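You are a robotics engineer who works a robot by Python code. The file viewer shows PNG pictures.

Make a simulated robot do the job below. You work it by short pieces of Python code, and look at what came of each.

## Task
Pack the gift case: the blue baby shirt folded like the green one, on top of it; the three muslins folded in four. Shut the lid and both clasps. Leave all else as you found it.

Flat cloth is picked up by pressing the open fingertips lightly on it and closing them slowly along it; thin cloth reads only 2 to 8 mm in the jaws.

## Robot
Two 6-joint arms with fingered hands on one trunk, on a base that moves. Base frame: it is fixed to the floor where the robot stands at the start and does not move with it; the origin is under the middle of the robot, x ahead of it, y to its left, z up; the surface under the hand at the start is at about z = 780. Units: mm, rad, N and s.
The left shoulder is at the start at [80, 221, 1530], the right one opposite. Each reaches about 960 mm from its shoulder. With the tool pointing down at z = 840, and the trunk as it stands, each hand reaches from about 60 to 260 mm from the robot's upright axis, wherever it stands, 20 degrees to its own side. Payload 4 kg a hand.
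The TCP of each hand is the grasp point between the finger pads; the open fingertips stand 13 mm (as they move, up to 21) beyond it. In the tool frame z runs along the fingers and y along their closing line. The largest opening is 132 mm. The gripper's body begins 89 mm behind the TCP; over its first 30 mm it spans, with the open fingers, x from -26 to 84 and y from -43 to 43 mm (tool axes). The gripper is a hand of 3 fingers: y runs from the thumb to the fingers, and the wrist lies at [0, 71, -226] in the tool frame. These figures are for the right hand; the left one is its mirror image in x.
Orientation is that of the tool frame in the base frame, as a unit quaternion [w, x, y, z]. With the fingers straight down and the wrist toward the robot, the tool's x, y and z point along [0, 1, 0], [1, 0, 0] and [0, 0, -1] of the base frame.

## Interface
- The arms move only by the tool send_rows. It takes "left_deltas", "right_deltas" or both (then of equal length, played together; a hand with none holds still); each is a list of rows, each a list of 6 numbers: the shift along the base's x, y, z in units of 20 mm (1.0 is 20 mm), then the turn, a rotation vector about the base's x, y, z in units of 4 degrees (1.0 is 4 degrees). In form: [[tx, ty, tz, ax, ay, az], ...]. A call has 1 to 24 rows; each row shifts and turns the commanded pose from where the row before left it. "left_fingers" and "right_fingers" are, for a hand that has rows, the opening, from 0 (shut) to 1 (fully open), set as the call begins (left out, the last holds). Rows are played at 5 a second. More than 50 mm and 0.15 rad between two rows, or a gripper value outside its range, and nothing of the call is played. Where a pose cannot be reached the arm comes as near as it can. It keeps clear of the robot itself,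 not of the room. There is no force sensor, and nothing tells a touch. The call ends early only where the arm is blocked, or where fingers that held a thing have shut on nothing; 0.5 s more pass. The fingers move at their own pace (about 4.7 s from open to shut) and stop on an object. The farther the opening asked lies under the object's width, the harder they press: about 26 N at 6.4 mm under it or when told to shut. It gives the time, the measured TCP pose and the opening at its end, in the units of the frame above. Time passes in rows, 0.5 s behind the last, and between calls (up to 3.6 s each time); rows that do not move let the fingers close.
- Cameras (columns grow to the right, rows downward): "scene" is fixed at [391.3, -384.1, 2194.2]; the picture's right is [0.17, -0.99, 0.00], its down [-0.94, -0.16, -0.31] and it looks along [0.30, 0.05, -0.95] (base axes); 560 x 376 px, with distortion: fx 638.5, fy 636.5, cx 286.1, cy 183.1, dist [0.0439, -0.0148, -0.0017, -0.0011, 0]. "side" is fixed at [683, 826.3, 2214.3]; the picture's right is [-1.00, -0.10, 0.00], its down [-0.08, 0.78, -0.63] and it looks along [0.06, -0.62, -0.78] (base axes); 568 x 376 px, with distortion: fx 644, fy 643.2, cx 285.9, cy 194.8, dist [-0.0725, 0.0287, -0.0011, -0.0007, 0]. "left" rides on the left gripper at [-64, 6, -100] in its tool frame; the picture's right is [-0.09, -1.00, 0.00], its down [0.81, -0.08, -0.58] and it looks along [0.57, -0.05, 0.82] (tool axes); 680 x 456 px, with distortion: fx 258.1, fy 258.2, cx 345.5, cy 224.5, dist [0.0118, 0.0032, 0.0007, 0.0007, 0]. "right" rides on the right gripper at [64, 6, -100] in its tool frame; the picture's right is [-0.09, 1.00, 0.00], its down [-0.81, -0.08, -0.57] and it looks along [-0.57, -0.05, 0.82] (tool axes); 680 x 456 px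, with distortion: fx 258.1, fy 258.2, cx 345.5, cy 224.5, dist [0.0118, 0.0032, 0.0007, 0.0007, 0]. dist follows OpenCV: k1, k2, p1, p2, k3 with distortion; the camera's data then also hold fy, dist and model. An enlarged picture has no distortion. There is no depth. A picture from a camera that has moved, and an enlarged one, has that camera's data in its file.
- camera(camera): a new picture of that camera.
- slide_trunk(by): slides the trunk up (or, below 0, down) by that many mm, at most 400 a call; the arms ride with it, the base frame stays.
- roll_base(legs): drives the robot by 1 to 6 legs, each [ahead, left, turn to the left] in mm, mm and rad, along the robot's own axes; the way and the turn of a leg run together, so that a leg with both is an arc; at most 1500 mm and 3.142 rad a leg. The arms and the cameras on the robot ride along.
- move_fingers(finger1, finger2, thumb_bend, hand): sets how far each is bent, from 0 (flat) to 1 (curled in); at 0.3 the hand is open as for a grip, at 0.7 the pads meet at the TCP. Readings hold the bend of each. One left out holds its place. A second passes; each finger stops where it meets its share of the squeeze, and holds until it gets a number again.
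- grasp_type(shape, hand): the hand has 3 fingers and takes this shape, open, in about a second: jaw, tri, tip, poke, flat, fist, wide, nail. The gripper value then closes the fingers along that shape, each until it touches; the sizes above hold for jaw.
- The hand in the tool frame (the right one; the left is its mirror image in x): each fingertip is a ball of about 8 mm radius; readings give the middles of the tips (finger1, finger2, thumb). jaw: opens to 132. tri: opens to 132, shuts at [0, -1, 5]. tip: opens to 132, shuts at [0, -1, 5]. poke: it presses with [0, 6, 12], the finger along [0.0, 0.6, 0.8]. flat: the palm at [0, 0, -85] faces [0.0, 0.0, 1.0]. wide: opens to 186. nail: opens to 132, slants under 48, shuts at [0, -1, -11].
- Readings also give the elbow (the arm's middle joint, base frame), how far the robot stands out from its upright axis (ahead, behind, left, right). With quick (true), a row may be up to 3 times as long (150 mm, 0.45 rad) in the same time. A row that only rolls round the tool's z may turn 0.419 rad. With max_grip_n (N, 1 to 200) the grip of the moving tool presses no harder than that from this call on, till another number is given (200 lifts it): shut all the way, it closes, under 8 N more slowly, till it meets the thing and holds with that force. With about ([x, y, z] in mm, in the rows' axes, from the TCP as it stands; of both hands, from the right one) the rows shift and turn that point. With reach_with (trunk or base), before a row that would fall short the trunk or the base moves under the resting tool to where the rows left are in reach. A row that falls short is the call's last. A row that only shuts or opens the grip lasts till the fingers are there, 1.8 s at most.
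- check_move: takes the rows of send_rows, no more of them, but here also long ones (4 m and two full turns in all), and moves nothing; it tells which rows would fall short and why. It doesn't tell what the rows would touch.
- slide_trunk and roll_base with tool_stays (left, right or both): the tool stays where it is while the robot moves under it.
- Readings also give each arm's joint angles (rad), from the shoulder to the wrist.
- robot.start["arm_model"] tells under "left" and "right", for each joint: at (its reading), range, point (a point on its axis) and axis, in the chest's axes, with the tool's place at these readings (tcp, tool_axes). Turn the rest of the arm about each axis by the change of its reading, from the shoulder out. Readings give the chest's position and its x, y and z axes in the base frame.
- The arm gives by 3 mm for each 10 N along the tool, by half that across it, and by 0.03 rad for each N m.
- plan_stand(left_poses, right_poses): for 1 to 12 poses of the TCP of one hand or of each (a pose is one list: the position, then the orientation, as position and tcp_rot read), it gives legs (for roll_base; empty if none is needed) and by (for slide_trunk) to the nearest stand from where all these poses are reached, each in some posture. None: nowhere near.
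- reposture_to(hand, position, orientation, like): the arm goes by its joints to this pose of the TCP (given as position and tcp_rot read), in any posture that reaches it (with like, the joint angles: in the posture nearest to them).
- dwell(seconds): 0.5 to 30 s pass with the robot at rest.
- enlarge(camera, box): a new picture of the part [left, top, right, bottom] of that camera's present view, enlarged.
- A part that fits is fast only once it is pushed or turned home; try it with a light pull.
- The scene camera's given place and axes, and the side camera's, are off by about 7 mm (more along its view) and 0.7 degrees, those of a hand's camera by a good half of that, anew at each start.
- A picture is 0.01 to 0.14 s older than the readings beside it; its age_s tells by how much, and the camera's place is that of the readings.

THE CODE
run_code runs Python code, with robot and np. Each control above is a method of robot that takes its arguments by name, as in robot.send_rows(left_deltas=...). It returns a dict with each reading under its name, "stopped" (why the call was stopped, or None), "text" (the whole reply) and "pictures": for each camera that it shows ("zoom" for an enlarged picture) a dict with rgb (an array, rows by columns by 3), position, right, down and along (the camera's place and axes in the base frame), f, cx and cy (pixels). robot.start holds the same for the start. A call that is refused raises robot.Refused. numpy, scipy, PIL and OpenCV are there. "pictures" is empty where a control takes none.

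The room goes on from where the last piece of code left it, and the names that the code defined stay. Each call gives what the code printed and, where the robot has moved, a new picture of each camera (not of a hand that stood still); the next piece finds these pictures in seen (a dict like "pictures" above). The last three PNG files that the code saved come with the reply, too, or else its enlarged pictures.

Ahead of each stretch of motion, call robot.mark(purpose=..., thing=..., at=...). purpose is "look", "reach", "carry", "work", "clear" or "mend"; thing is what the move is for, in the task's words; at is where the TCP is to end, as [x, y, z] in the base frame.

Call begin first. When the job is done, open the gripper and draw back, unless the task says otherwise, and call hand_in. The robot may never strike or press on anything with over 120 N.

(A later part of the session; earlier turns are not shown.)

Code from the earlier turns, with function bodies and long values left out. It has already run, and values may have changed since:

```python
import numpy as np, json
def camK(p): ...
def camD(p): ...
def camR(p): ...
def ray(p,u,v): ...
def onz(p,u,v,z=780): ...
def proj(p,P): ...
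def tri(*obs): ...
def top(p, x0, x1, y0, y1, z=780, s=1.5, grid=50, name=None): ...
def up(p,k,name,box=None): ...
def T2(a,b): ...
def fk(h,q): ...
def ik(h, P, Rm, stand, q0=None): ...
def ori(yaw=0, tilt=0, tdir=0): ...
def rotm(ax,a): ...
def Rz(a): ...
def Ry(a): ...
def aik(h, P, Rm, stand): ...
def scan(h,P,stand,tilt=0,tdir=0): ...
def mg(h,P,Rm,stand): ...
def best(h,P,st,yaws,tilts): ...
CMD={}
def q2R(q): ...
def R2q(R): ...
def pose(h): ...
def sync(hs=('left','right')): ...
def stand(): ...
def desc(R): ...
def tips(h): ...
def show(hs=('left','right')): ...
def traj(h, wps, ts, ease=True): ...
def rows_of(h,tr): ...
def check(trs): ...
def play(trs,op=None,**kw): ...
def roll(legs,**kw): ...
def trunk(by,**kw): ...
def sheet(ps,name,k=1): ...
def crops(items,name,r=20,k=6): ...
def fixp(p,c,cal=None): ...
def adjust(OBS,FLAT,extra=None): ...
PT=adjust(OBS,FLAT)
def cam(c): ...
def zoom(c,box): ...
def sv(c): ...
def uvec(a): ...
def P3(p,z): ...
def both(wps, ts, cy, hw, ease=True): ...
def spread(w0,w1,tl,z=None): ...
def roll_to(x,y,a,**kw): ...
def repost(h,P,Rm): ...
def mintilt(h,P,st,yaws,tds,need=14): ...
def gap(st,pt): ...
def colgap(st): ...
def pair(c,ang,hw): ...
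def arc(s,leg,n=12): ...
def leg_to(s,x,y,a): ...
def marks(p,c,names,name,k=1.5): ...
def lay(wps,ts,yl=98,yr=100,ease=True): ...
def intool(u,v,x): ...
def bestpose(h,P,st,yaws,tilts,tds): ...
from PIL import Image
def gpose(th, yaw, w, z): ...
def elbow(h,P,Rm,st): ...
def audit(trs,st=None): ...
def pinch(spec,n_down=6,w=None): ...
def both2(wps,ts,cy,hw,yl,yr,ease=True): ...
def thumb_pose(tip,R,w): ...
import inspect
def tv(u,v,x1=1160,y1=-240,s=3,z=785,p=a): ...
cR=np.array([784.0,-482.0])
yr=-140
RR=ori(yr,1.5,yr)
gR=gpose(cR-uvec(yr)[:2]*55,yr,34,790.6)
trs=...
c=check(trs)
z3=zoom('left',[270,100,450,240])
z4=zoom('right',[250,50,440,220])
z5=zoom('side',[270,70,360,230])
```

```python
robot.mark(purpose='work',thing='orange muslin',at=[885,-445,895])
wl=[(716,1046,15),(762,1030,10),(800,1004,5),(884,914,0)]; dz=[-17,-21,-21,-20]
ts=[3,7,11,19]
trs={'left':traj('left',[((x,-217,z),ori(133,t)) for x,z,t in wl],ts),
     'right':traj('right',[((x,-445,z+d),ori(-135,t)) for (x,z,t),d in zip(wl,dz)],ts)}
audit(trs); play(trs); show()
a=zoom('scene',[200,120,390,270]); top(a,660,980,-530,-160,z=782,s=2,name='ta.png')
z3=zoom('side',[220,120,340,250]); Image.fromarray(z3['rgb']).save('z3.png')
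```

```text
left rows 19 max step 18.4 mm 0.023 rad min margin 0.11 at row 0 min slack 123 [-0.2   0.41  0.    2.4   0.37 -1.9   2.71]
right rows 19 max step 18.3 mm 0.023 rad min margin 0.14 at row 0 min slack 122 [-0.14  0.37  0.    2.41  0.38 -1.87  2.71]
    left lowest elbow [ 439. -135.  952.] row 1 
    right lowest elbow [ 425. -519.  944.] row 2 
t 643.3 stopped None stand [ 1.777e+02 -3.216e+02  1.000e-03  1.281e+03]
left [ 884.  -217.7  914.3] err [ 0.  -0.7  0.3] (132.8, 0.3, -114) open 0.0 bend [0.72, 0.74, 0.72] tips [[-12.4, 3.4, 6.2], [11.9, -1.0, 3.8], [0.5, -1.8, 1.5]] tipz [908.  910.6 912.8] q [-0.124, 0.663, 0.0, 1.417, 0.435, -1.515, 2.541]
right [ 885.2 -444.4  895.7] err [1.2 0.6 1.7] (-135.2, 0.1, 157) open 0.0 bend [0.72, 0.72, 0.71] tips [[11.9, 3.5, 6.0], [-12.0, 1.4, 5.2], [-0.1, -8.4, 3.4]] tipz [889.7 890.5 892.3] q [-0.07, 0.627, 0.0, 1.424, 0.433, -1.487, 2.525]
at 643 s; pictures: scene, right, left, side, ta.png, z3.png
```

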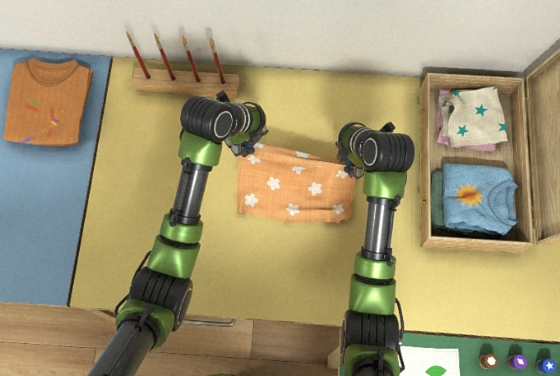

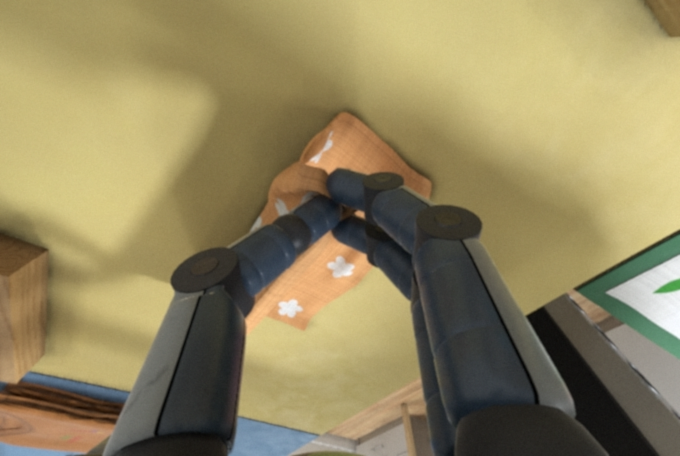

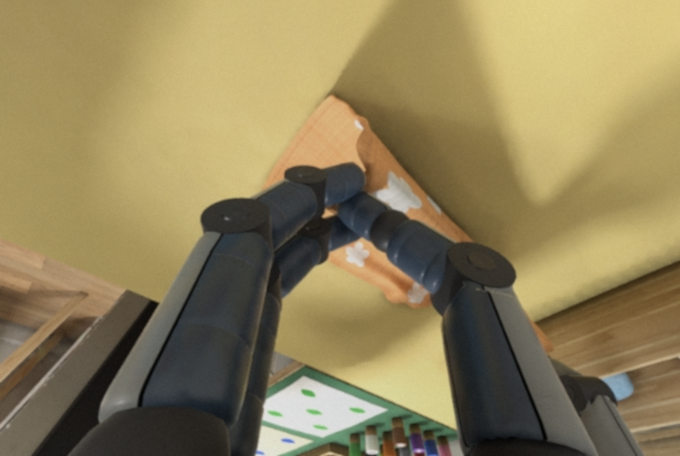

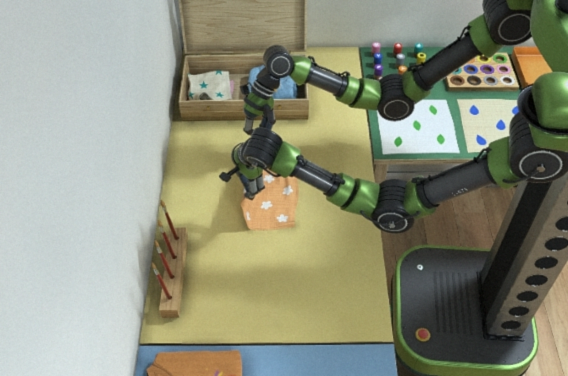

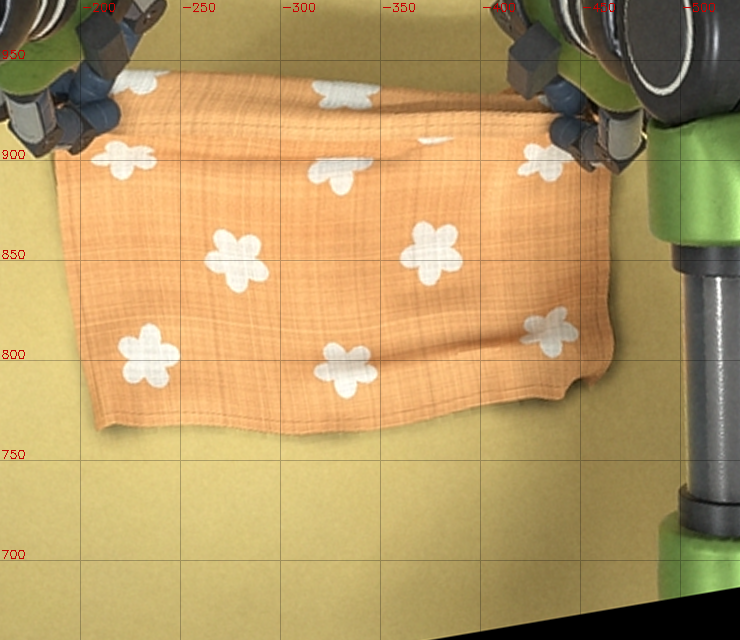

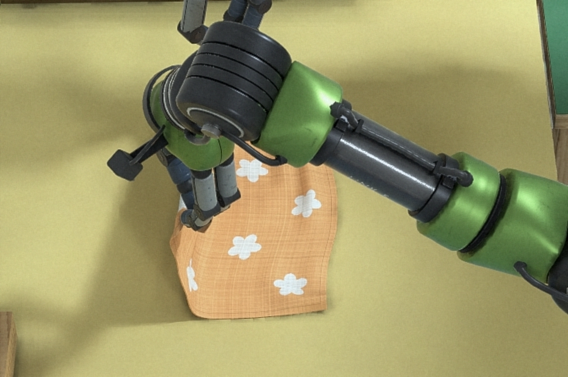

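```python
z1=zoom('scene',[320,195,365,232]); z2=zoom('left',[370,265,450,325]); z4=zoom('right',[380,150,460,215])
```

```text
at 643 s; pictures: 896_zoom.png, 897_zoom.png, 898_zoom.png
```

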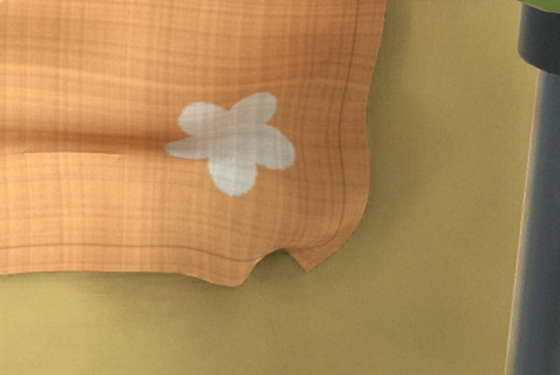

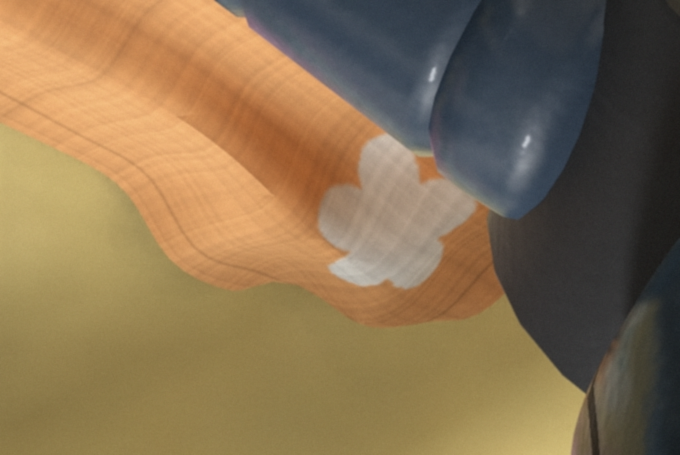

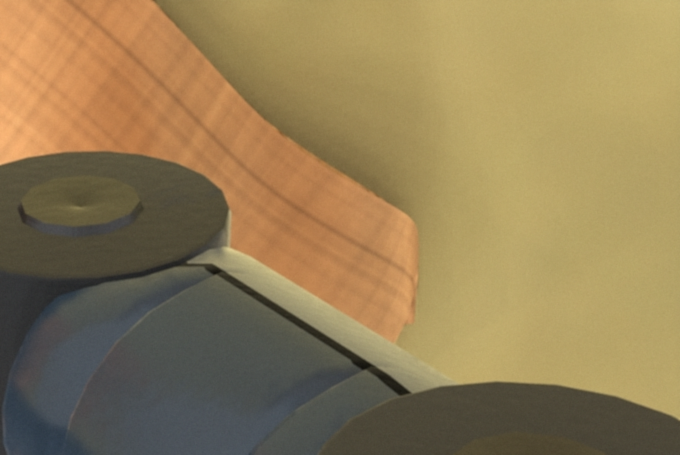

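```python
robot.mark(purpose='work',thing='orange muslin',at=[791,-449,802])
WL=[(856,-218,887),(822,-220,858),(795,-221,832),(780,-222,810)]
WR=[(860,-446,870),(830,-447,847),(806,-448,829),(792,-449,812)]
ts=[3,6,9,13]
trs={'left':traj('left',[(p,None) for p in WL],ts),'right':traj('right',[(p,None) for p in WR],ts)}
audit(trs); play(trs); show()
a=zoom('scene',[210,130,390,260]); top(a,700,980,-530,-160,z=785,s=2,name='ta.png')
z3=zoom('side',[230,130,340,250]); Image.fromarray(z3['rgb']).save('z3.png')
```

```text
left rows 13 max step 16.7 mm 0.000 rad min margin 0.47 at row 5 min slack 126 [-0.13  0.45  0.    1.59  0.43 -1.47  2.54]
right rows 13 max step 14.2 mm 0.000 rad min margin 0.49 at row 0 min slack 124 [-0.08  0.62  0.    1.4   0.43 -1.46  2.52]
    left lowest elbow [ 406. -122.  935.] row 12 
    right lowest elbow [ 414. -528.  938.] row 12 
t 647.0 stopped None stand [ 1.777e+02 -3.216e+02  1.000e-03  1.281e+03]
left [ 779.9 -222.4  810.5] err [-0.1 -0.4  0.5] (132.8, 0.4, -102) open 0.0 bend [0.72, 0.74, 0.72] tips [[-12.4, 3.4, 6.2], [11.9, -1.0, 3.8], [0.5, -1.8, 1.5]] tipz [804.2 806.8 809. ] q [-0.161, 0.304, 0.0, 1.682, 0.421, -1.414, 2.531]
right [ 792.5 -448.5  813.6] err [0.5 0.5 1.6] (-135.2, 0.1, 67) open 0.0 bend [0.72, 0.72, 0.71] tips [[11.9, 3.5, 6.0], [-12.0, 1.4, 5.2], [-0.1, -8.4, 3.4]] tipz [807.6 808.4 810.2] q [-0.077, 0.314, 0.0, 1.676, 0.433, -1.429, 2.505]
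at 647 s; pictures: scene, right, left, side, ta.png, z3.png
```

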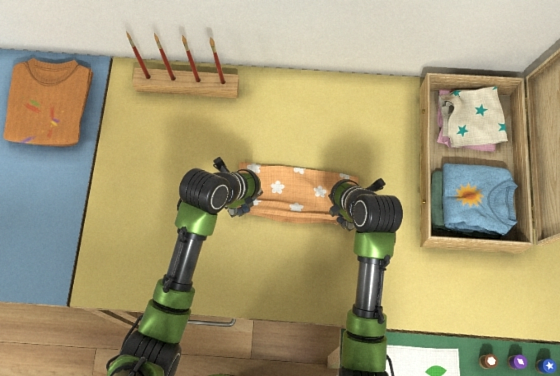

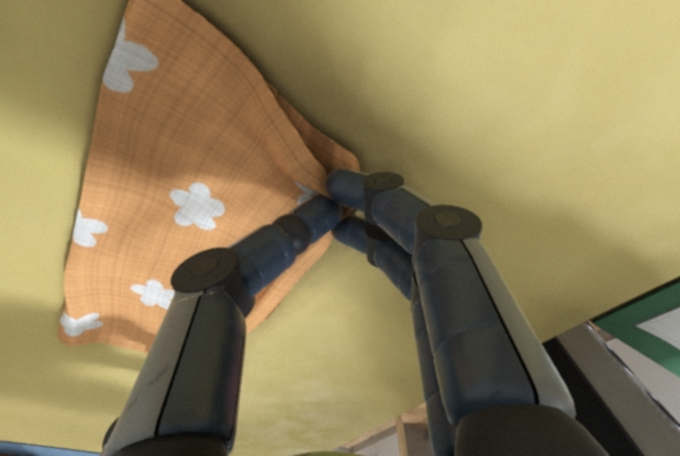

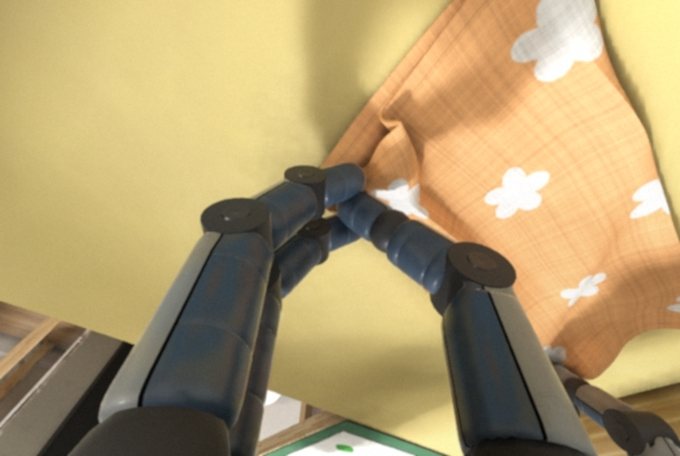

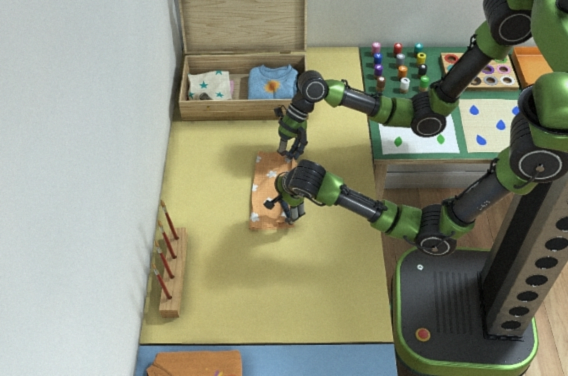

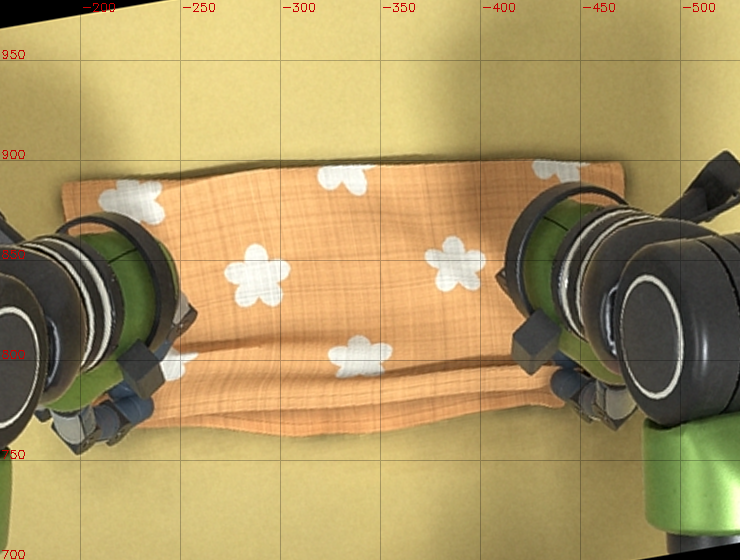

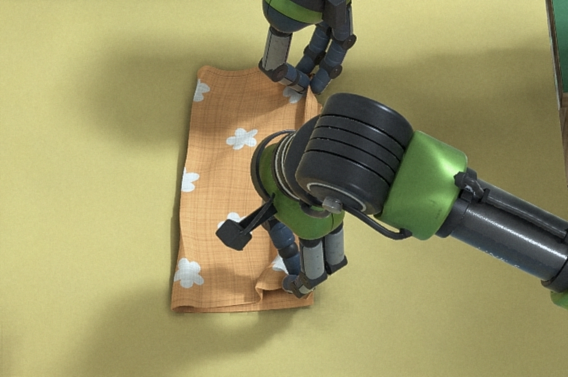

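```python
trs={'left':traj('left',[((778,-215,801),None)],[3]),'right':traj('right',[((792,-443,802),None)],[3])}
play(trs)
robot.mark(purpose='clear',thing='orange muslin',at=[790,-455,890])
pl=CMD['left'][0]; pr=CMD['right'][0]
trs={'left':traj('left',[(pl+[-1,2,0],None),(pl+[-1,2,1],None)],[3,6],ease=False),'right':traj('right',[(pr+[-1,-1,0],None),(pr+[-1,-1,1],None)],[3,6],ease=False)}
play(trs,op={'left':30,'right':30}); show()
pl=CMD['left'][0]; pr=CMD['right'][0]
trs={'left':traj('left',[(pl+[0,0,30],None),((782,-185,875),None),((810,-70,905),ori(135))],[4,8,14]),
     'right':traj('right',[(pr+[0,0,30],None),((791,-446,868),ori(-129)),((785,-455,895),ori(-112))],[4,8,14])}
audit(trs); play(trs); show()
a=zoom('scene',[210,130,390,260]); top(a,700,980,-530,-160,z=785,s=2,name='ta.png')
z3=zoom('right',[0,0,420,300]); Image.fromarray(z3['rgb']).save('z3.png')
```

```text
t 649.9 stopped None stand [ 1.777e+02 -3.216e+02  1.000e-03  1.281e+03]
left [ 777.2 -213.1  802. ] err [ 0.2 -0.1  0. ] (132.8, 0.3, -95) open 30.1 bend [0.61, 0.61, 0.61] tips [[-12.7, 22.9, 4.9], [12.2, 23.3, 5.3], [-0.4, -23.4, 4.5]] tipz [797.  796.7 797.6] q [-0.141, 0.286, 0.0, 1.681, 0.431, -1.405, 2.506]
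right [ 791.3 -444.   804.9] err [0.3 0.  1.9] (-135.2, 0.1, 67) open 31.0 bend [0.61, 0.61, 0.6] tips [[12.0, 22.2, 6.9], [-11.5, 22.5, 5.7], [-0.2, -25.1, 3.8]] tipz [797.9 799.2 801.1] q [-0.086, 0.305, 0.0, 1.662, 0.428, -1.405, 2.503]
left rows 14 max step 27.2 mm 0.006 rad min margin 0.31 at row 13 min slack 185 [ 0.16  0.47  0.    1.7   0.55 -1.7   2.41]
right rows 14 max step 10.3 mm 0.053 rad min margin 0.23 at row 13 min slack 176 [-0.04  0.44  0.    1.72  0.64 -1.78  2.26]
    left lowest elbow [ 402. -119.  933.] row 0 
    right lowest elbow [ 412. -527.  937.] row 0 
t 653.1 stopped None stand [ 1.777e+02 -3.216e+02  1.000e-03  1.281e+03]
left [809.9 -69.8 905.9] err [-0.1  0.2  0.9] (134.8, 0.6, -89) open 30.1 bend [0.61, 0.61, 0.6] tips [[-12.7, 22.9, 4.9], [12.2, 23.3, 5.3], [-0.4, -23.4, 4.5]] tipz [900.7 900.5 901.6] q [0.15, 0.473, 0.0, 1.721, 0.562, -1.709, 2.417]
right [ 785.8 -454.5  897.4] err [0.8 0.5 2.4] (-112.1, 0.4, 60) open 31.0 bend [0.61, 0.61, 0.6] tips [[12.0, 22.2, 6.9], [-11.5, 22.5, 5.7], [-0.2, -25.1, 3.8]] tipz [890.4 891.5 893.8] q [-0.028, 0.438, 0.0, 1.749, 0.651, -1.796, 2.269]
at 653 s; pictures: scene, right, left, side, ta.png, z3.png
```

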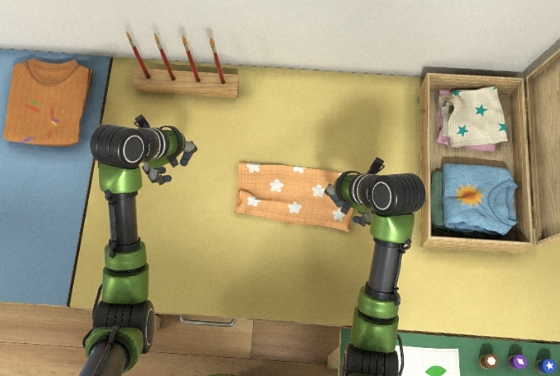

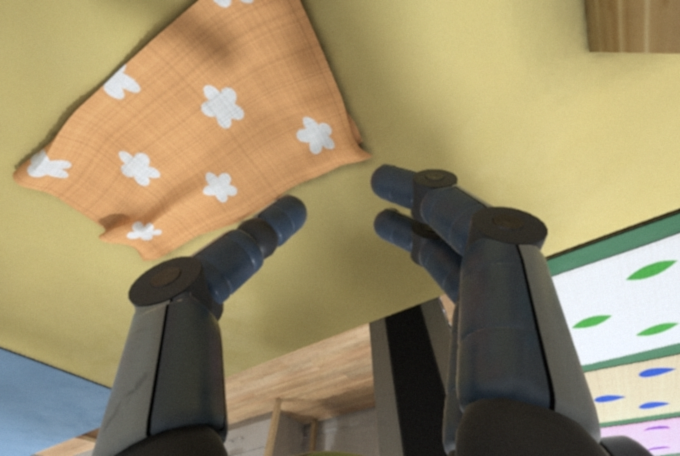

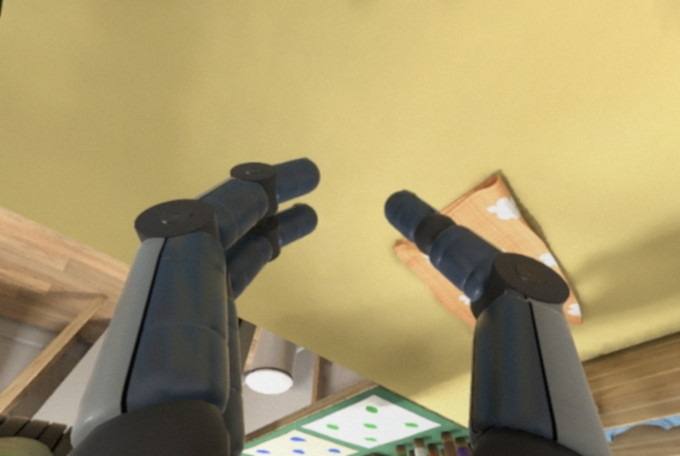

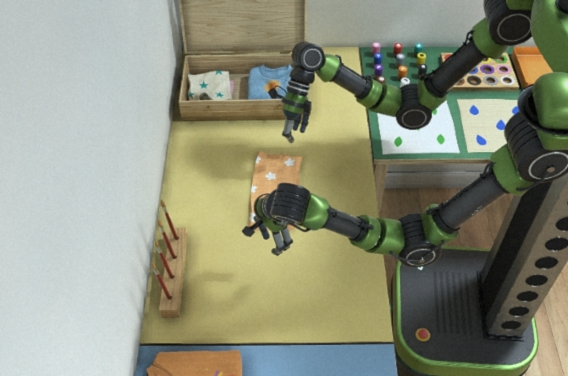

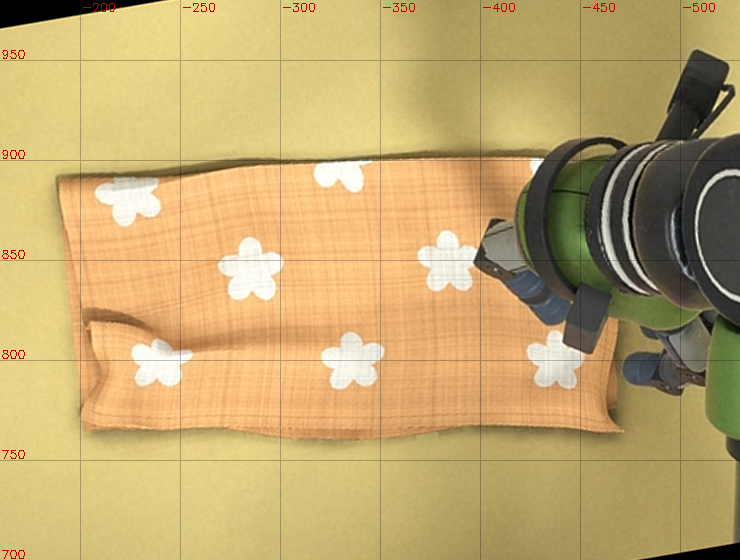

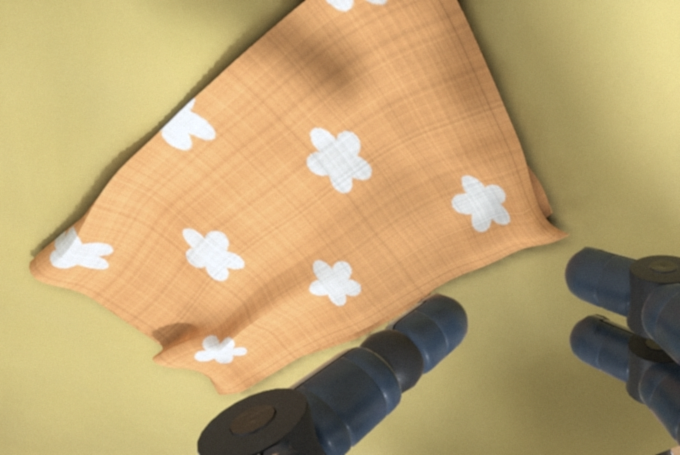

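```python
g=np.array([838.0,-332.5,791.6]); R=ori(-92)
robot.mark(purpose='reach',thing='orange muslin',at=g.tolist())
trs={'right':traj('right',[((817,-378,868),ori(-99)),(g+[0,0,32],R)],[6,11])}
audit(trs); play(trs,op={'right':46})
pinch({'right':(g,R,np.zeros(3))},n_down=5)
robot.mark(purpose='work',thing='orange muslin',at=[838,-333,860])
trs={'right':traj('right',[(g+[0,0,68],ori(-90))],[7])}
play(trs); show(['right'])
z1=zoom('scene',[225,140,365,260]); z3=zoom('side',[230,120,330,220])
```

```text
right rows 11 max step 17.2 mm 0.042 rad min margin 0.23 at row 0 min slack 84 [-0.06  0.45  0.    1.7   0.65 -1.77  2.25]
    right lowest elbow [ 458. -530.  962.] row 0 
right rows 5 max step 10.7 mm 0.000 rad min margin 0.43 at row 0 min slack 72 [-0.23  0.63  0.    1.17  0.67 -1.58  1.92]
    right lowest elbow [ 502. -484.  999.] row 4 
t 657.8 stopped None stand [ 1.7770e+02 -3.2160e+02  1.0000e-03  1.2811e+03]
right [ 839.4 -332.8  795.5] err [ 1.4 -0.3  3.9] (-92.5, 0.1, -91) open 45.8 bend [0.56, 0.56, 0.56] tips [[11.8, 31.4, 4.9], [-12.4, 30.7, 5.4], [-0.1, -32.5, 4.1]] tipz [790.7 790.2 791.3] q [-0.225, 0.607, 0.0, 1.155, 0.667, -1.545, 1.901]
t 662.8 stopped None stand [ 1.777e+02 -3.216e+02  1.000e-03  1.281e+03]
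right [ 839.8 -332.8  795. ] err [ 1.8 -0.3  3.4] (-92.4, 0.0, 0) open 0.0 bend [0.71, 0.72, 0.68] tips [[12.0, 5.5, 5.8], [-11.1, 3.1, 4.7], [-0.2, -9.9, 2.7]] tipz [789.2 790.3 792.3] q [-0.223, 0.607, 0.0, 1.154, 0.668, -1.545, 1.899]
t 664.7 stopped None stand [ 1.777e+02 -3.216e+02  1.000e-03  1.281e+03]
right [ 839.6 -332.7  860.9] err [ 1.6 -0.2  1.3] (-90.3, 0.4, 108) open 0.0 bend [0.72, 0.72, 0.68] tips [[11.7, 3.9, 3.6], [-11.1, 3.1, 4.7], [-0.2, -9.9, 2.7]] tipz [857.3 856.2 858.3] q [-0.22, 0.648, 0.0, 1.279, 0.689, -1.696, 1.974]
at 665 s; pictures: scene, right, side, 913_zoom.png, 914_zoom.png
```

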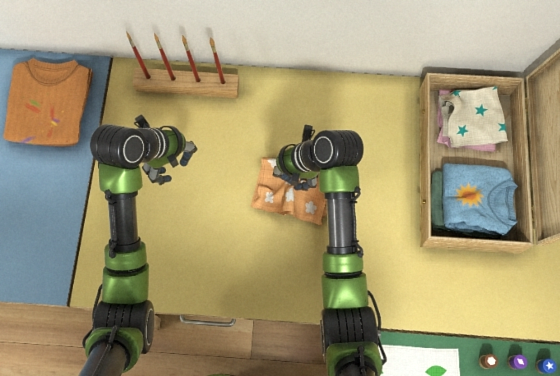

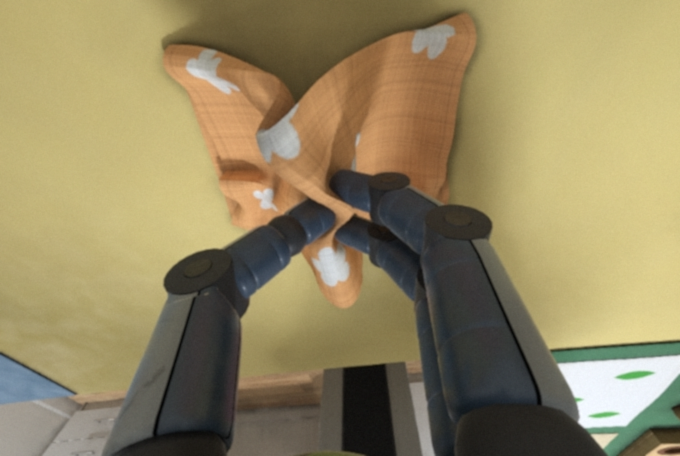

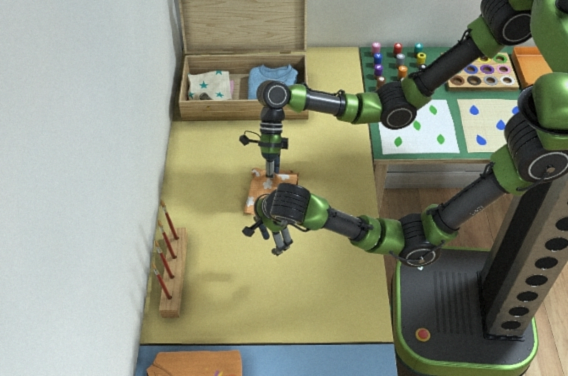

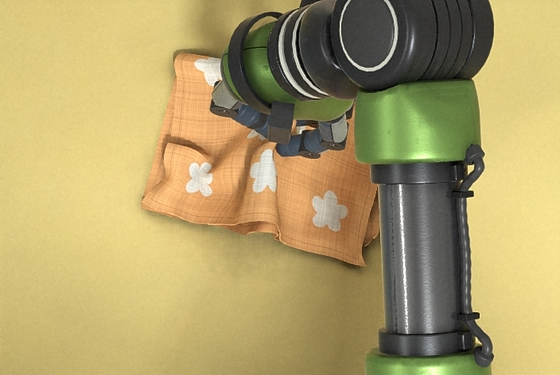

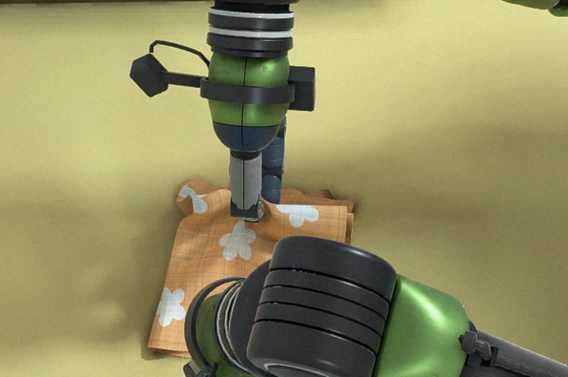

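```python
robot.mark(purpose='carry',thing='orange muslin',at=[1108,-716,838])
trs={'right':traj('right',[((838,-335,925),ori(-93,2)),((842,-365,995),ori(-106,7)),((865,-500,1028),ori(-138,16)),((905,-640,1028),ori(-166,24,5)),((935,-718,1000),ori(-180,23,5)),((946,-722,965),ori(-182,19,5))],[5,10,17,24,29,33])}
audit(trs); c1=check({'right':trs['right'][:24]})
if 'every row is in reach' in c1['text']:
    play(trs); show(['right'])
    z1=zoom('scene',[425,100,525,190]); z3=zoom('side',[190,25,290,110])
```

```text
right rows 33 max step 24.1 mm 0.085 rad min margin 0.12 at row 32 min slack 97 [ 0.33  0.67  0.    1.43  0.3  -1.12  2.88]
    right lowest elbow [ 494. -580.  989.] row 20 
every row is in reach
right fingertips at the last pose, as now bent (base frame): [[908.0, -656.0, 1025.0], [904.0, -633.0, 1023.0], [917.0, -641.0, 1030.0]]
t 672.7 stopped None stand [ 1.777e+02 -3.216e+02  1.000e-03  1.281e+03]
right [ 946.8 -721.8  965.8] err [0.8 0.2 0.8] (178.0, 19.2, 5) open 0.0 bend [0.72, 0.72, 0.69] tips [[11.7, 3.9, 3.6], [-11.1, 3.1, 4.7], [-0.2, -9.0, 3.3]] tipz [960.7 960.8 965.6] q [0.339, 0.667, 0.0, 1.459, 0.309, -1.133, 2.882]
at 673 s; pictures: scene, right, side, 919_zoom.png, 920_zoom.png
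```

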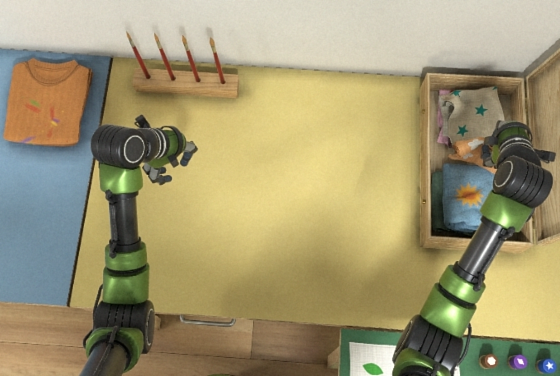

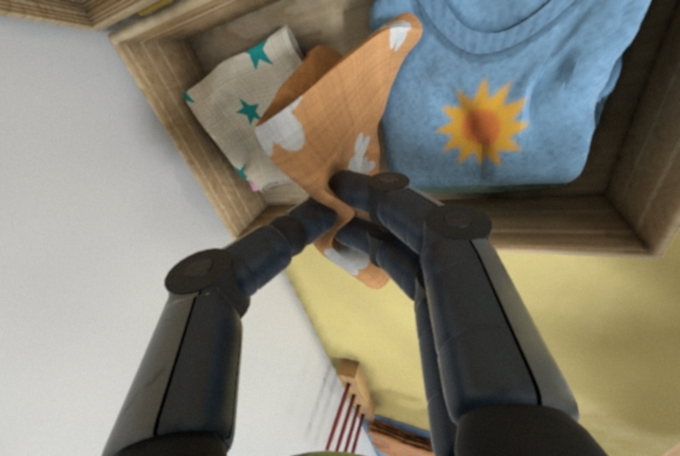

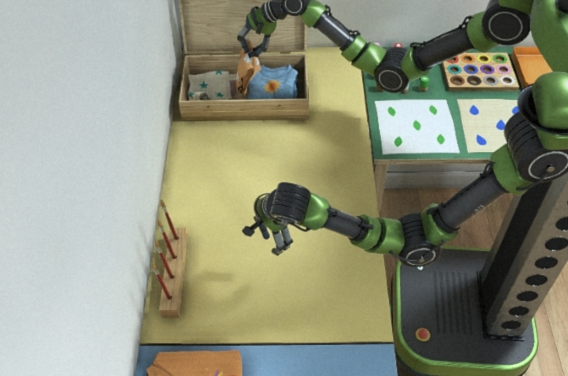

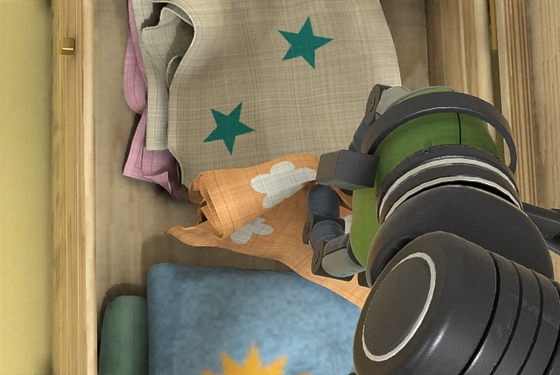

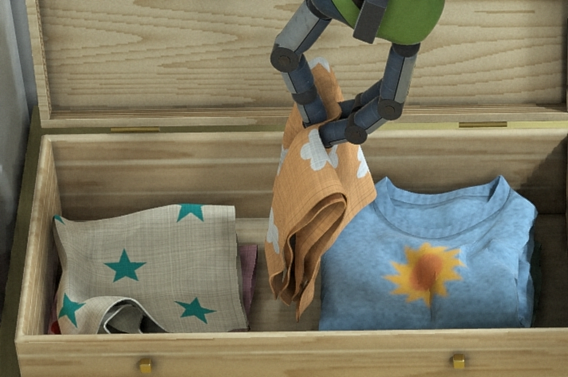

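```python
print(tri((z3,375,195),(seen['right'],415,18)), tri((z3,298,318),(z1,168,232)))
trs={'right':traj('right',[((956,-722,935),ori(-183,18,5)),((974,-722,912),ori(-182,21,5)),((1004,-721,898),ori(-180,27,5))],[4,8,12])}
audit(trs); play(trs)
r=trunk(-135,tool_stays='both'); show()
trs={'right':traj('right',[((1040,-719,886),ori(-179,29,5)),((1072,-717,872),ori(-177,31,5)),((1092,-716,860),ori(-176,33,5))],[4,8,12])}
audit(trs); c=check(trs)
if 'every row is in reach' in c['text']:
    play(trs); show(['right'])
    z3=zoom('side',[175,45,265,112]); a=zoom('scene',[415,70,535,180]); top(a,950,1190,-830,-590,z=815,s=3,grid=25,name='ta.png'); Image.fromarray(z3['rgb']).save('z3.png')
```

```text
(array([ 930.5, -789.9,  837. ]), [3.5, 3.5]) (array([ 967.8, -662.5,  827.4]), [0.2, 0.2])
right rows 12 max step 9.7 mm 0.030 rad min margin 0.12 at row 3 min slack 75 [ 0.32  0.67  0.    1.35  0.29 -1.05  2.88]
    right lowest elbow [ 509. -623. 1012.] row 5 
t 679.0 stopped None stand [ 1.7770e+02 -3.2160e+02  1.0000e-03  1.1466e+03]
left [810.2 -70.2 906.3] err [0. 0. 0.] (134.8, 0.4, -86) open 30.1 bend [0.61, 0.61, 0.6] tips [[-12.7, 22.9, 4.9], [12.2, 23.3, 5.3], [-0.4, -23.4, 4.5]] tipz [901.2 900.9 901.9] q [0.15, 0.693, 0.0, 1.806, 0.607, -1.963, 2.592]
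right [1005.1 -720.3  899.3] err [0. 0. 0.] (179.8, 27.2, 5) open 0.0 bend [0.72, 0.72, 0.69] tips [[11.7, 3.9, 3.6], [-11.1, 3.1, 4.7], [-0.2, -9.0, 3.3]] tipz [893.8 894.2 900.5] q [0.325, 0.81, 0.0, 1.339, 0.37, -1.026, 2.85]
right rows 12 max step 10.3 mm 0.013 rad min margin 0.16 at row 0 min slack 29 [ 0.31  0.82  0.    1.29  0.37 -0.99  2.84]
    right lowest elbow [ 546. -634.  921.] row 0 
every row is in reach
right fingertips at the last pose, as now bent (base frame): [[1091.0, -728.0, 854.0], [1091.0, -704.0, 854.0], [1101.0, -716.0, 862.0]]
t 682.5 stopped None stand [ 1.7770e+02 -3.2160e+02  1.0000e-03  1.1466e+03]
right [1091.8 -716.1  859.9] err [-0.2 -0.1 -0.1] (-176.1, 32.9, 5) open 0.0 bend [0.72, 0.72, 0.69] tips [[11.7, 3.9, 3.6], [-11.1, 3.1, 4.7], [-0.2, -9.0, 3.3]] tipz [854.7 854.4 862. ] q [0.295, 0.979, 0.0, 0.833, 0.6, -0.644, 2.541]
at 682 s; pictures: scene, right, side, ta.png, z3.png
```

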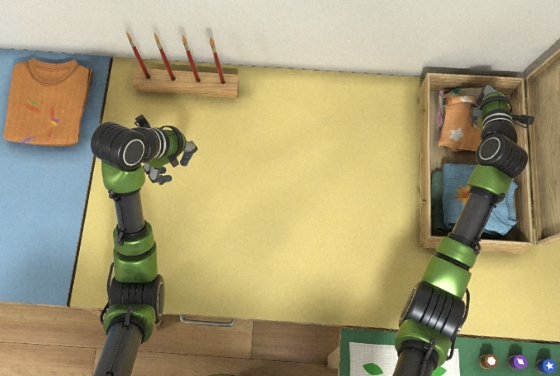

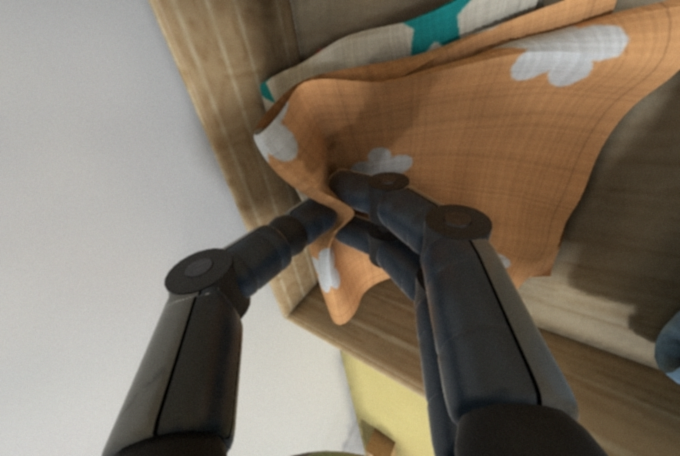

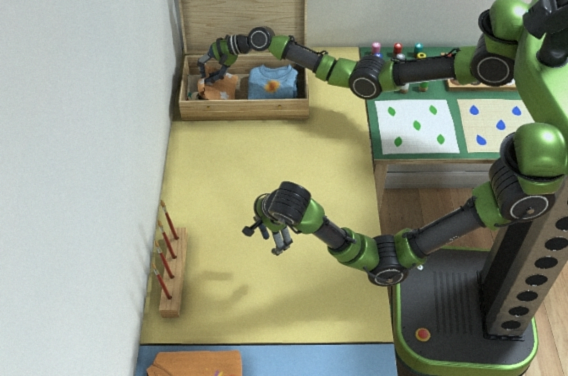

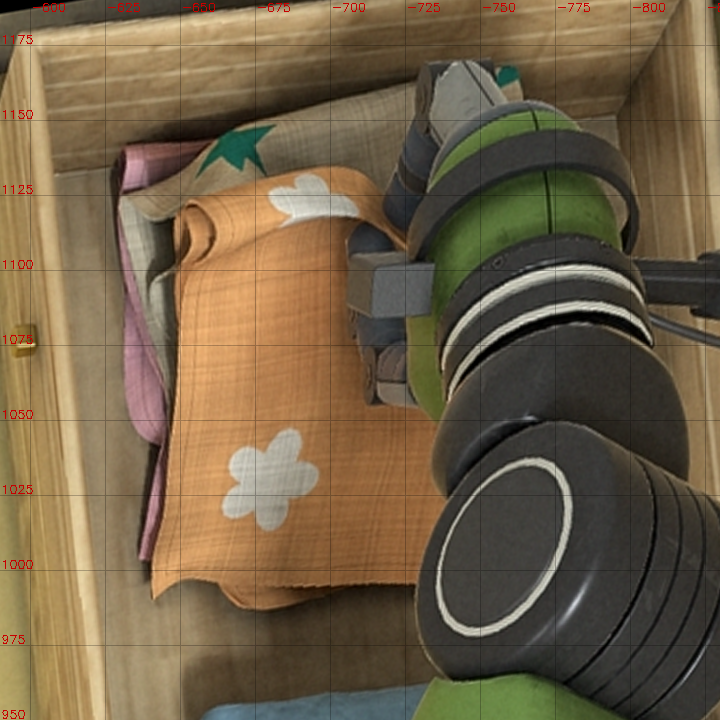

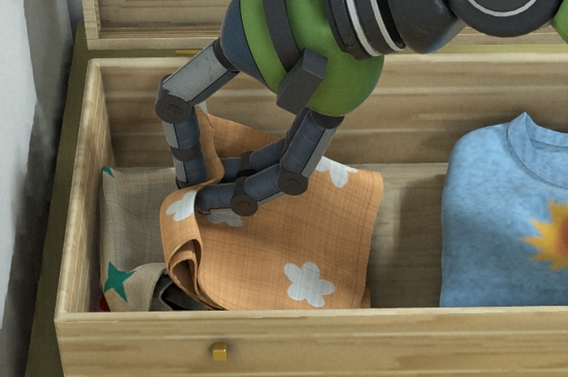

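```python
trs={'right':traj('right',[((1101,-716,850),ori(-175,34,5)),((1106,-716,837),ori(-174,34,5))],[3,6])}
audit(trs); r=play(trs); show(['right'])
robot.mark(purpose='clear',thing='orange muslin',at=[960,-600,960])
trs={'right':traj('right',[((1110,-716,839),ori(-174,35,5)),((1114,-716,846),ori(-174,35,5))],[3,6],ease=False)}
play(trs,op={'right':26}); show(['right'])
trs={'right':traj('right',[((1108,-718,876),ori(-174,35,5)),((1066,-700,935),ori(-168,33,5)),((965,-590,965),ori(-155,26,5))],[4,8,15])}
audit(trs); c=check(trs)
if 'every row is in reach' in c['text']:
    play(trs); show(['right'])
    z3=zoom('side',[175,45,265,112]); a=zoom('scene',[415,70,535,180]); top(a,950,1190,-830,-590,z=820,s=3,grid=25,name='ta.png'); Image.fromarray(z3['rgb']).save('z3.png')
```

```text
right rows 6 max step 5.7 mm 0.010 rad min margin 0.51 at row 0 min slack 12 [ 0.28  1.    0.    0.76  0.64 -0.6   2.49]
    right lowest elbow [ 583. -636.  979.] row 0 
t 684.1 stopped None stand [ 1.7770e+02 -3.2160e+02  1.0000e-03  1.1466e+03]
right [1105.8 -716.3  836.8] err [-0.2 -0.3 -0.2] (-174.0, 34.0, 5) open 0.0 bend [0.72, 0.72, 0.69] tips [[11.7, 3.9, 3.6], [-11.1, 3.1, 4.7], [-0.2, -9.0, 3.3]] tipz [831.8 831.  839.1] q [0.295, 1.033, 0.0, 0.651, 0.775, -0.546, 2.32]
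t 686.5 stopped None stand [ 1.7770e+02 -3.2160e+02  1.0000e-03  1.1466e+03]
right [1113.  -716.4  845.4] err [-1.  -0.4 -0.6] (-174.0, 34.9, 5) open 26.6 bend [0.62, 0.62, 0.62] tips [[11.8, 21.7, 5.4], [-11.8, 21.1, 4.8], [-0.2, -22.1, 3.5]] tipz [828.7 829.3 855.2] q [0.293, 1.063, 0.0, 0.604, 0.817, -0.524, 2.283]
right rows 15 max step 28.5 mm 0.039 rad min margin 0.36 at row 14 min slack 8 [ 0.16  0.8   0.    1.59  0.45 -1.33  2.64]
    right lowest elbow [ 552. -588.  914.] row 14 
every row is in reach
right fingertips at the last pose, as now bent (base frame): [[954.0, -610.0, 953.0], [945.0, -588.0, 950.0], [984.0, -581.0, 970.0]]
t 690.7 stopped None stand [ 1.7770e+02 -3.2160e+02  1.0000e-03  1.1466e+03]
right [ 963.7 -590.1  964.6] err [-1.3 -0.1 -0.4] (-155.2, 25.8, 5) open 26.6 bend [0.62, 0.62, 0.62] tips [[11.8, 21.7, 5.4], [-11.8, 21.1, 4.8], [-0.2, -22.1, 3.5]] tipz [952.6 949.9 970.5] q [0.169, 0.796, 0.0, 1.616, 0.456, -1.353, 2.646]
at 691 s; pictures: scene, right, side, ta.png, z3.png
```

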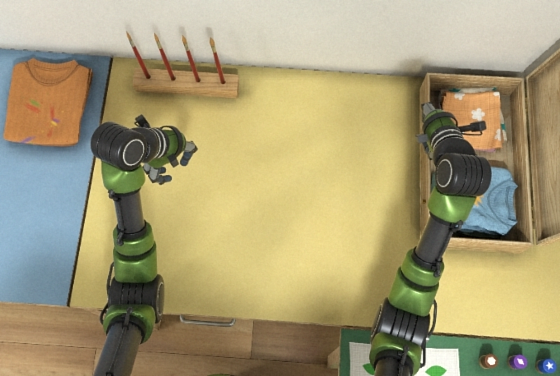

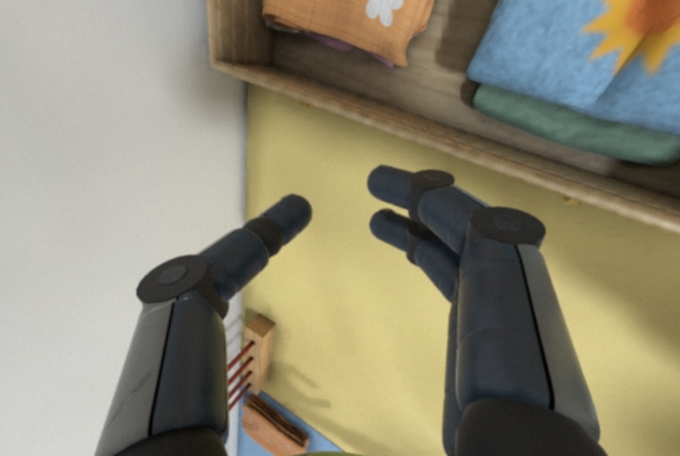

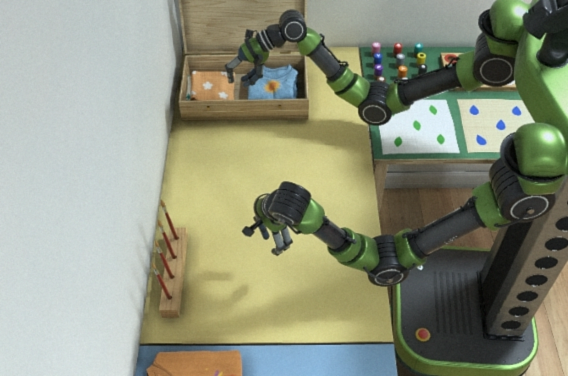

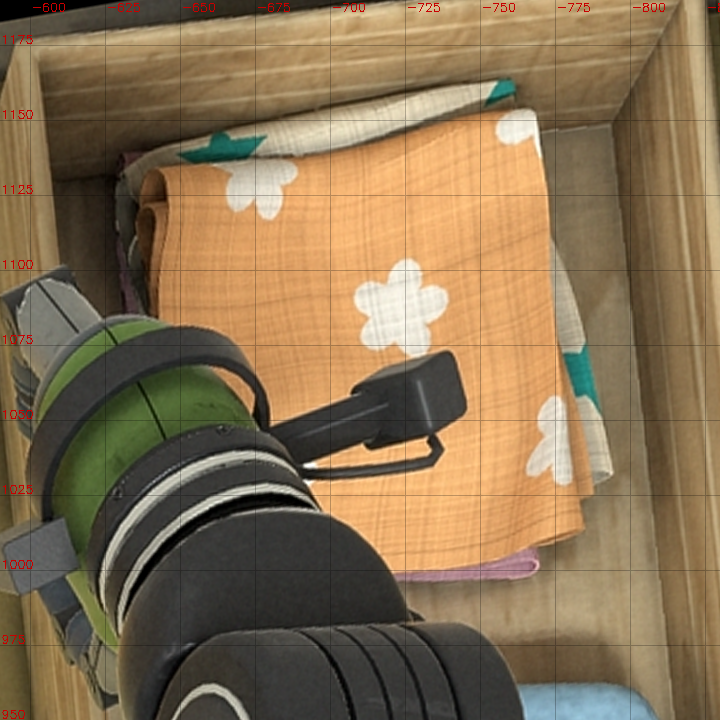

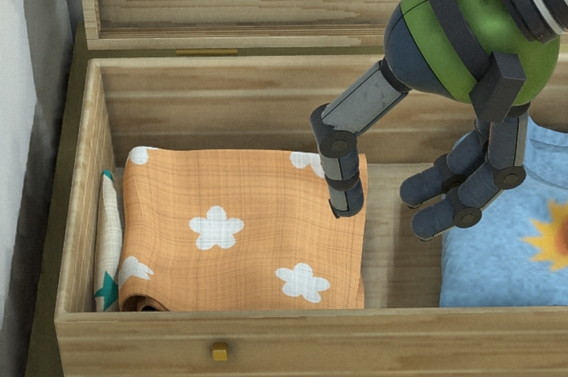

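```python
z1=zoom('scene',[400,20,560,270]); z2=zoom('side',[150,0,340,130]); l=cam('left')
H=np.array([[1155,-588,858],[759,-625,858],[970,-890,1080],[1176,-870,1080],[781,-905,1080]],float)
print(proj(l,H).round(0)); print(proj(cam('right'),H).round(0)); print(proj(cam('scene'),H).round(0)); print(proj(cam('side'),H).round(0))
z3=zoom('left',[500,300,680,456])
```

```text
[[1041.  351.]
 [ 544.  436.]
 [1149.  871.]
 [3040. 1589.]
 [ 771.  746.]]
[[   215.     68.]
 [   766.    276.]
 [-10000. -10000.]
 [-10000. -10000.]
 [-10000. -10000.]]
[[426.  72.]
 [425. 238.]
 [602. 126.]
 [594.  30.]
 [609. 223.]]
[[179. 102.]
 [308. 102.]
 [248. -14.]
 [181. -13.]
 [309. -14.]]
at 691 s; pictures: 936_zoom.png, 937_zoom.png, 942_zoom.png
```

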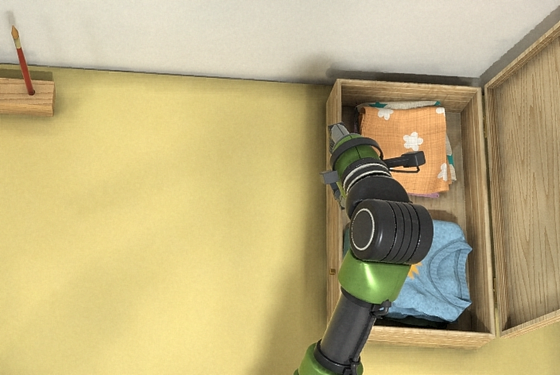

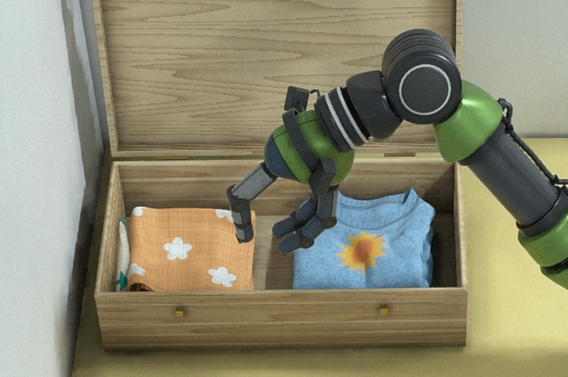

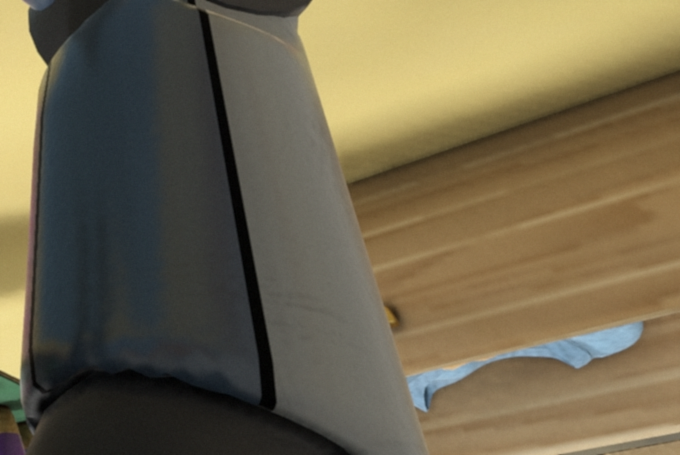

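```python
import os,glob,json
fs=sorted(glob.glob('/workdir/runs/start0/*.png')); print(len(fs),[os.path.basename(f) for f in fs[:12]], os.getcwd())
im=Image.open([f for f in fs if 'left' in f][-1]); print(im.info)
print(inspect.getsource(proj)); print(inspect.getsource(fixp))
```

```text
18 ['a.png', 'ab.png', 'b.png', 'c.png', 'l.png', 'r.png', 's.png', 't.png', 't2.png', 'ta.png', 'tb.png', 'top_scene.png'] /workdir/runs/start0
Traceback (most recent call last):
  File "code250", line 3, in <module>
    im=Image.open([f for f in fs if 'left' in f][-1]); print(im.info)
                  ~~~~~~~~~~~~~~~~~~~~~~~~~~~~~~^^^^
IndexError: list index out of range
at 691 s; pictures: none, as the robot has not moved
```

View /workdir

```text
611M	/workdir
4.0K	/workdir/pics
611M	/workdir/runs
611M	/workdir/runs/start0
```

```python
print([os.path.basename(f) for f in fs])
cands={k:v for k,v in globals().items() if isinstance(v,dict) and 'rgb' in v and 'position' in v}
for k,v in cands.items():
    uv=proj(v,np.array([[970,-890,1080.]]))[0]; print(k,np.round(v['position']),uv.round(0),v['rgb'].shape)
print(list(PT.keys()) if isinstance(PT,dict) else PT)
```

```text
['a.png', 'ab.png', 'b.png', 'c.png', 'l.png', 'r.png', 's.png', 't.png', 't2.png', 'ta.png', 'tb.png', 'top_scene.png', 'top_side.png', 'z.png', 'z2.png', 'z3.png', 'z5.png', 'z6.png']
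a [ 392. -384. 2194.] [707. 192.] (375, 560, 3)
b [ 684.  826. 2214.] [  19. -849.] (377, 568, 3)
S0 [ 391. -384. 2194.] [603. 120.] (376, 560, 3)
D0 [ 683.  826. 2214.] [247. -15.] (376, 568, 3)
Za [ 391. -384. 2194.] [603. 128.] (375, 560, 3)
Zb [ 683.  826. 2214.] [ 291. -168.] (377, 568, 3)
Lp [563.  46. 979.] [-10000. -10000.] (456, 680, 3)
p [ 951. -523.  939.] [-10000. -10000.] (456, 680, 3)
Sd [ 683.  826. 2214.] [247. -15.] (376, 568, 3)
d [ 631. -541.  983.] [-10000. -10000.] (455, 680, 3)
zl [ 716. -162. 1160.] [1457.  750.] (455, 680, 3)
zr [ 708. -499. 1193.] [-10000. -10000.] (455, 680, 3)
zs [ 684.  826. 2214.] [  138. -1103.] (377, 568, 3)
zd [ 684.  826. 2214.] [ -833. -4785.] (377, 568, 3)
L1 [756.  60. 994.] [687. 759.] (456, 680, 3)
R1 [ 742. -178. 1009.] [-10000. -10000.] (456, 680, 3)
D [ 684.  826. 2214.] [248. -14.] (376, 568, 3)
zlf [ 856. -611. 1143.] [1957.   52.] (455, 680, 3)
zrf [ 618. -655. 1127.] [-143.  859.] (455, 680, 3)
Lc [ 976. -727.  942.] [-10000. -10000.] (456, 680, 3)
Zb2 [ 683.  826. 2214.] [ 291. -168.] (377, 568, 3)
l [ 848.  -21. 1004.] [1149.  871.] (456, 680, 3)
c2 [ 684.  826. 2214.] [ 487. -834.] (377, 568, 3)
PK [ 392. -384. 2194.] [1395. -398.] (375, 560, 3)
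ps [ 392. -384. 2194.] [602. 126.] (376, 560, 3)
z1 [ 392. -384. 2194.] [597. 159.] (375, 560, 3)
z2 [ 684.  826. 2214.] [293. -40.] (377, 568, 3)
pd [ 684.  826. 2214.] [248. -14.] (376, 568, 3)
z3 [ 848.  -21. 1004.] [1419. 1195.] (455, 680, 3)
z4 [ 925. -496.  994.] [-10000. -10000.] (455, 680, 3)
z5 [ 684.  826. 2214.] [ 126. -200.] (377, 568, 3)
z6 [ 707. -171. 1171.] [921. 411.] (455, 680, 3)
za [ 392. -384. 2194.] [2958.  -86.] (375, 560, 3)
zb [764.  54. 892.] [4699. 3997.] (455, 680, 3)
zc [ 392. -384. 2194.] [1186.  -11.] (375, 560, 3)
ze [ 392. -384. 2194.] [ 7240. -1383.] (375, 560, 3)
zs2 [ 684.  826. 2214.] [ 457. -214.] (377, 568, 3)
zo [ 392. -384. 2194.] [1425.  235.] (375, 560, 3)
zo2 [ 684.  826. 2214.] [ 486. -779.] (377, 568, 3)
['HL', 'HR', 'TC', 'PC', 'c1', 'c2', 'c3', 'c4', 'c5', 'k1', 'k2', 'sun', 'cl', 'cr', 'sl', 'sl2', 'sr2', 'bsun']
at 691 s; pictures: none, as the robot has not moved
```

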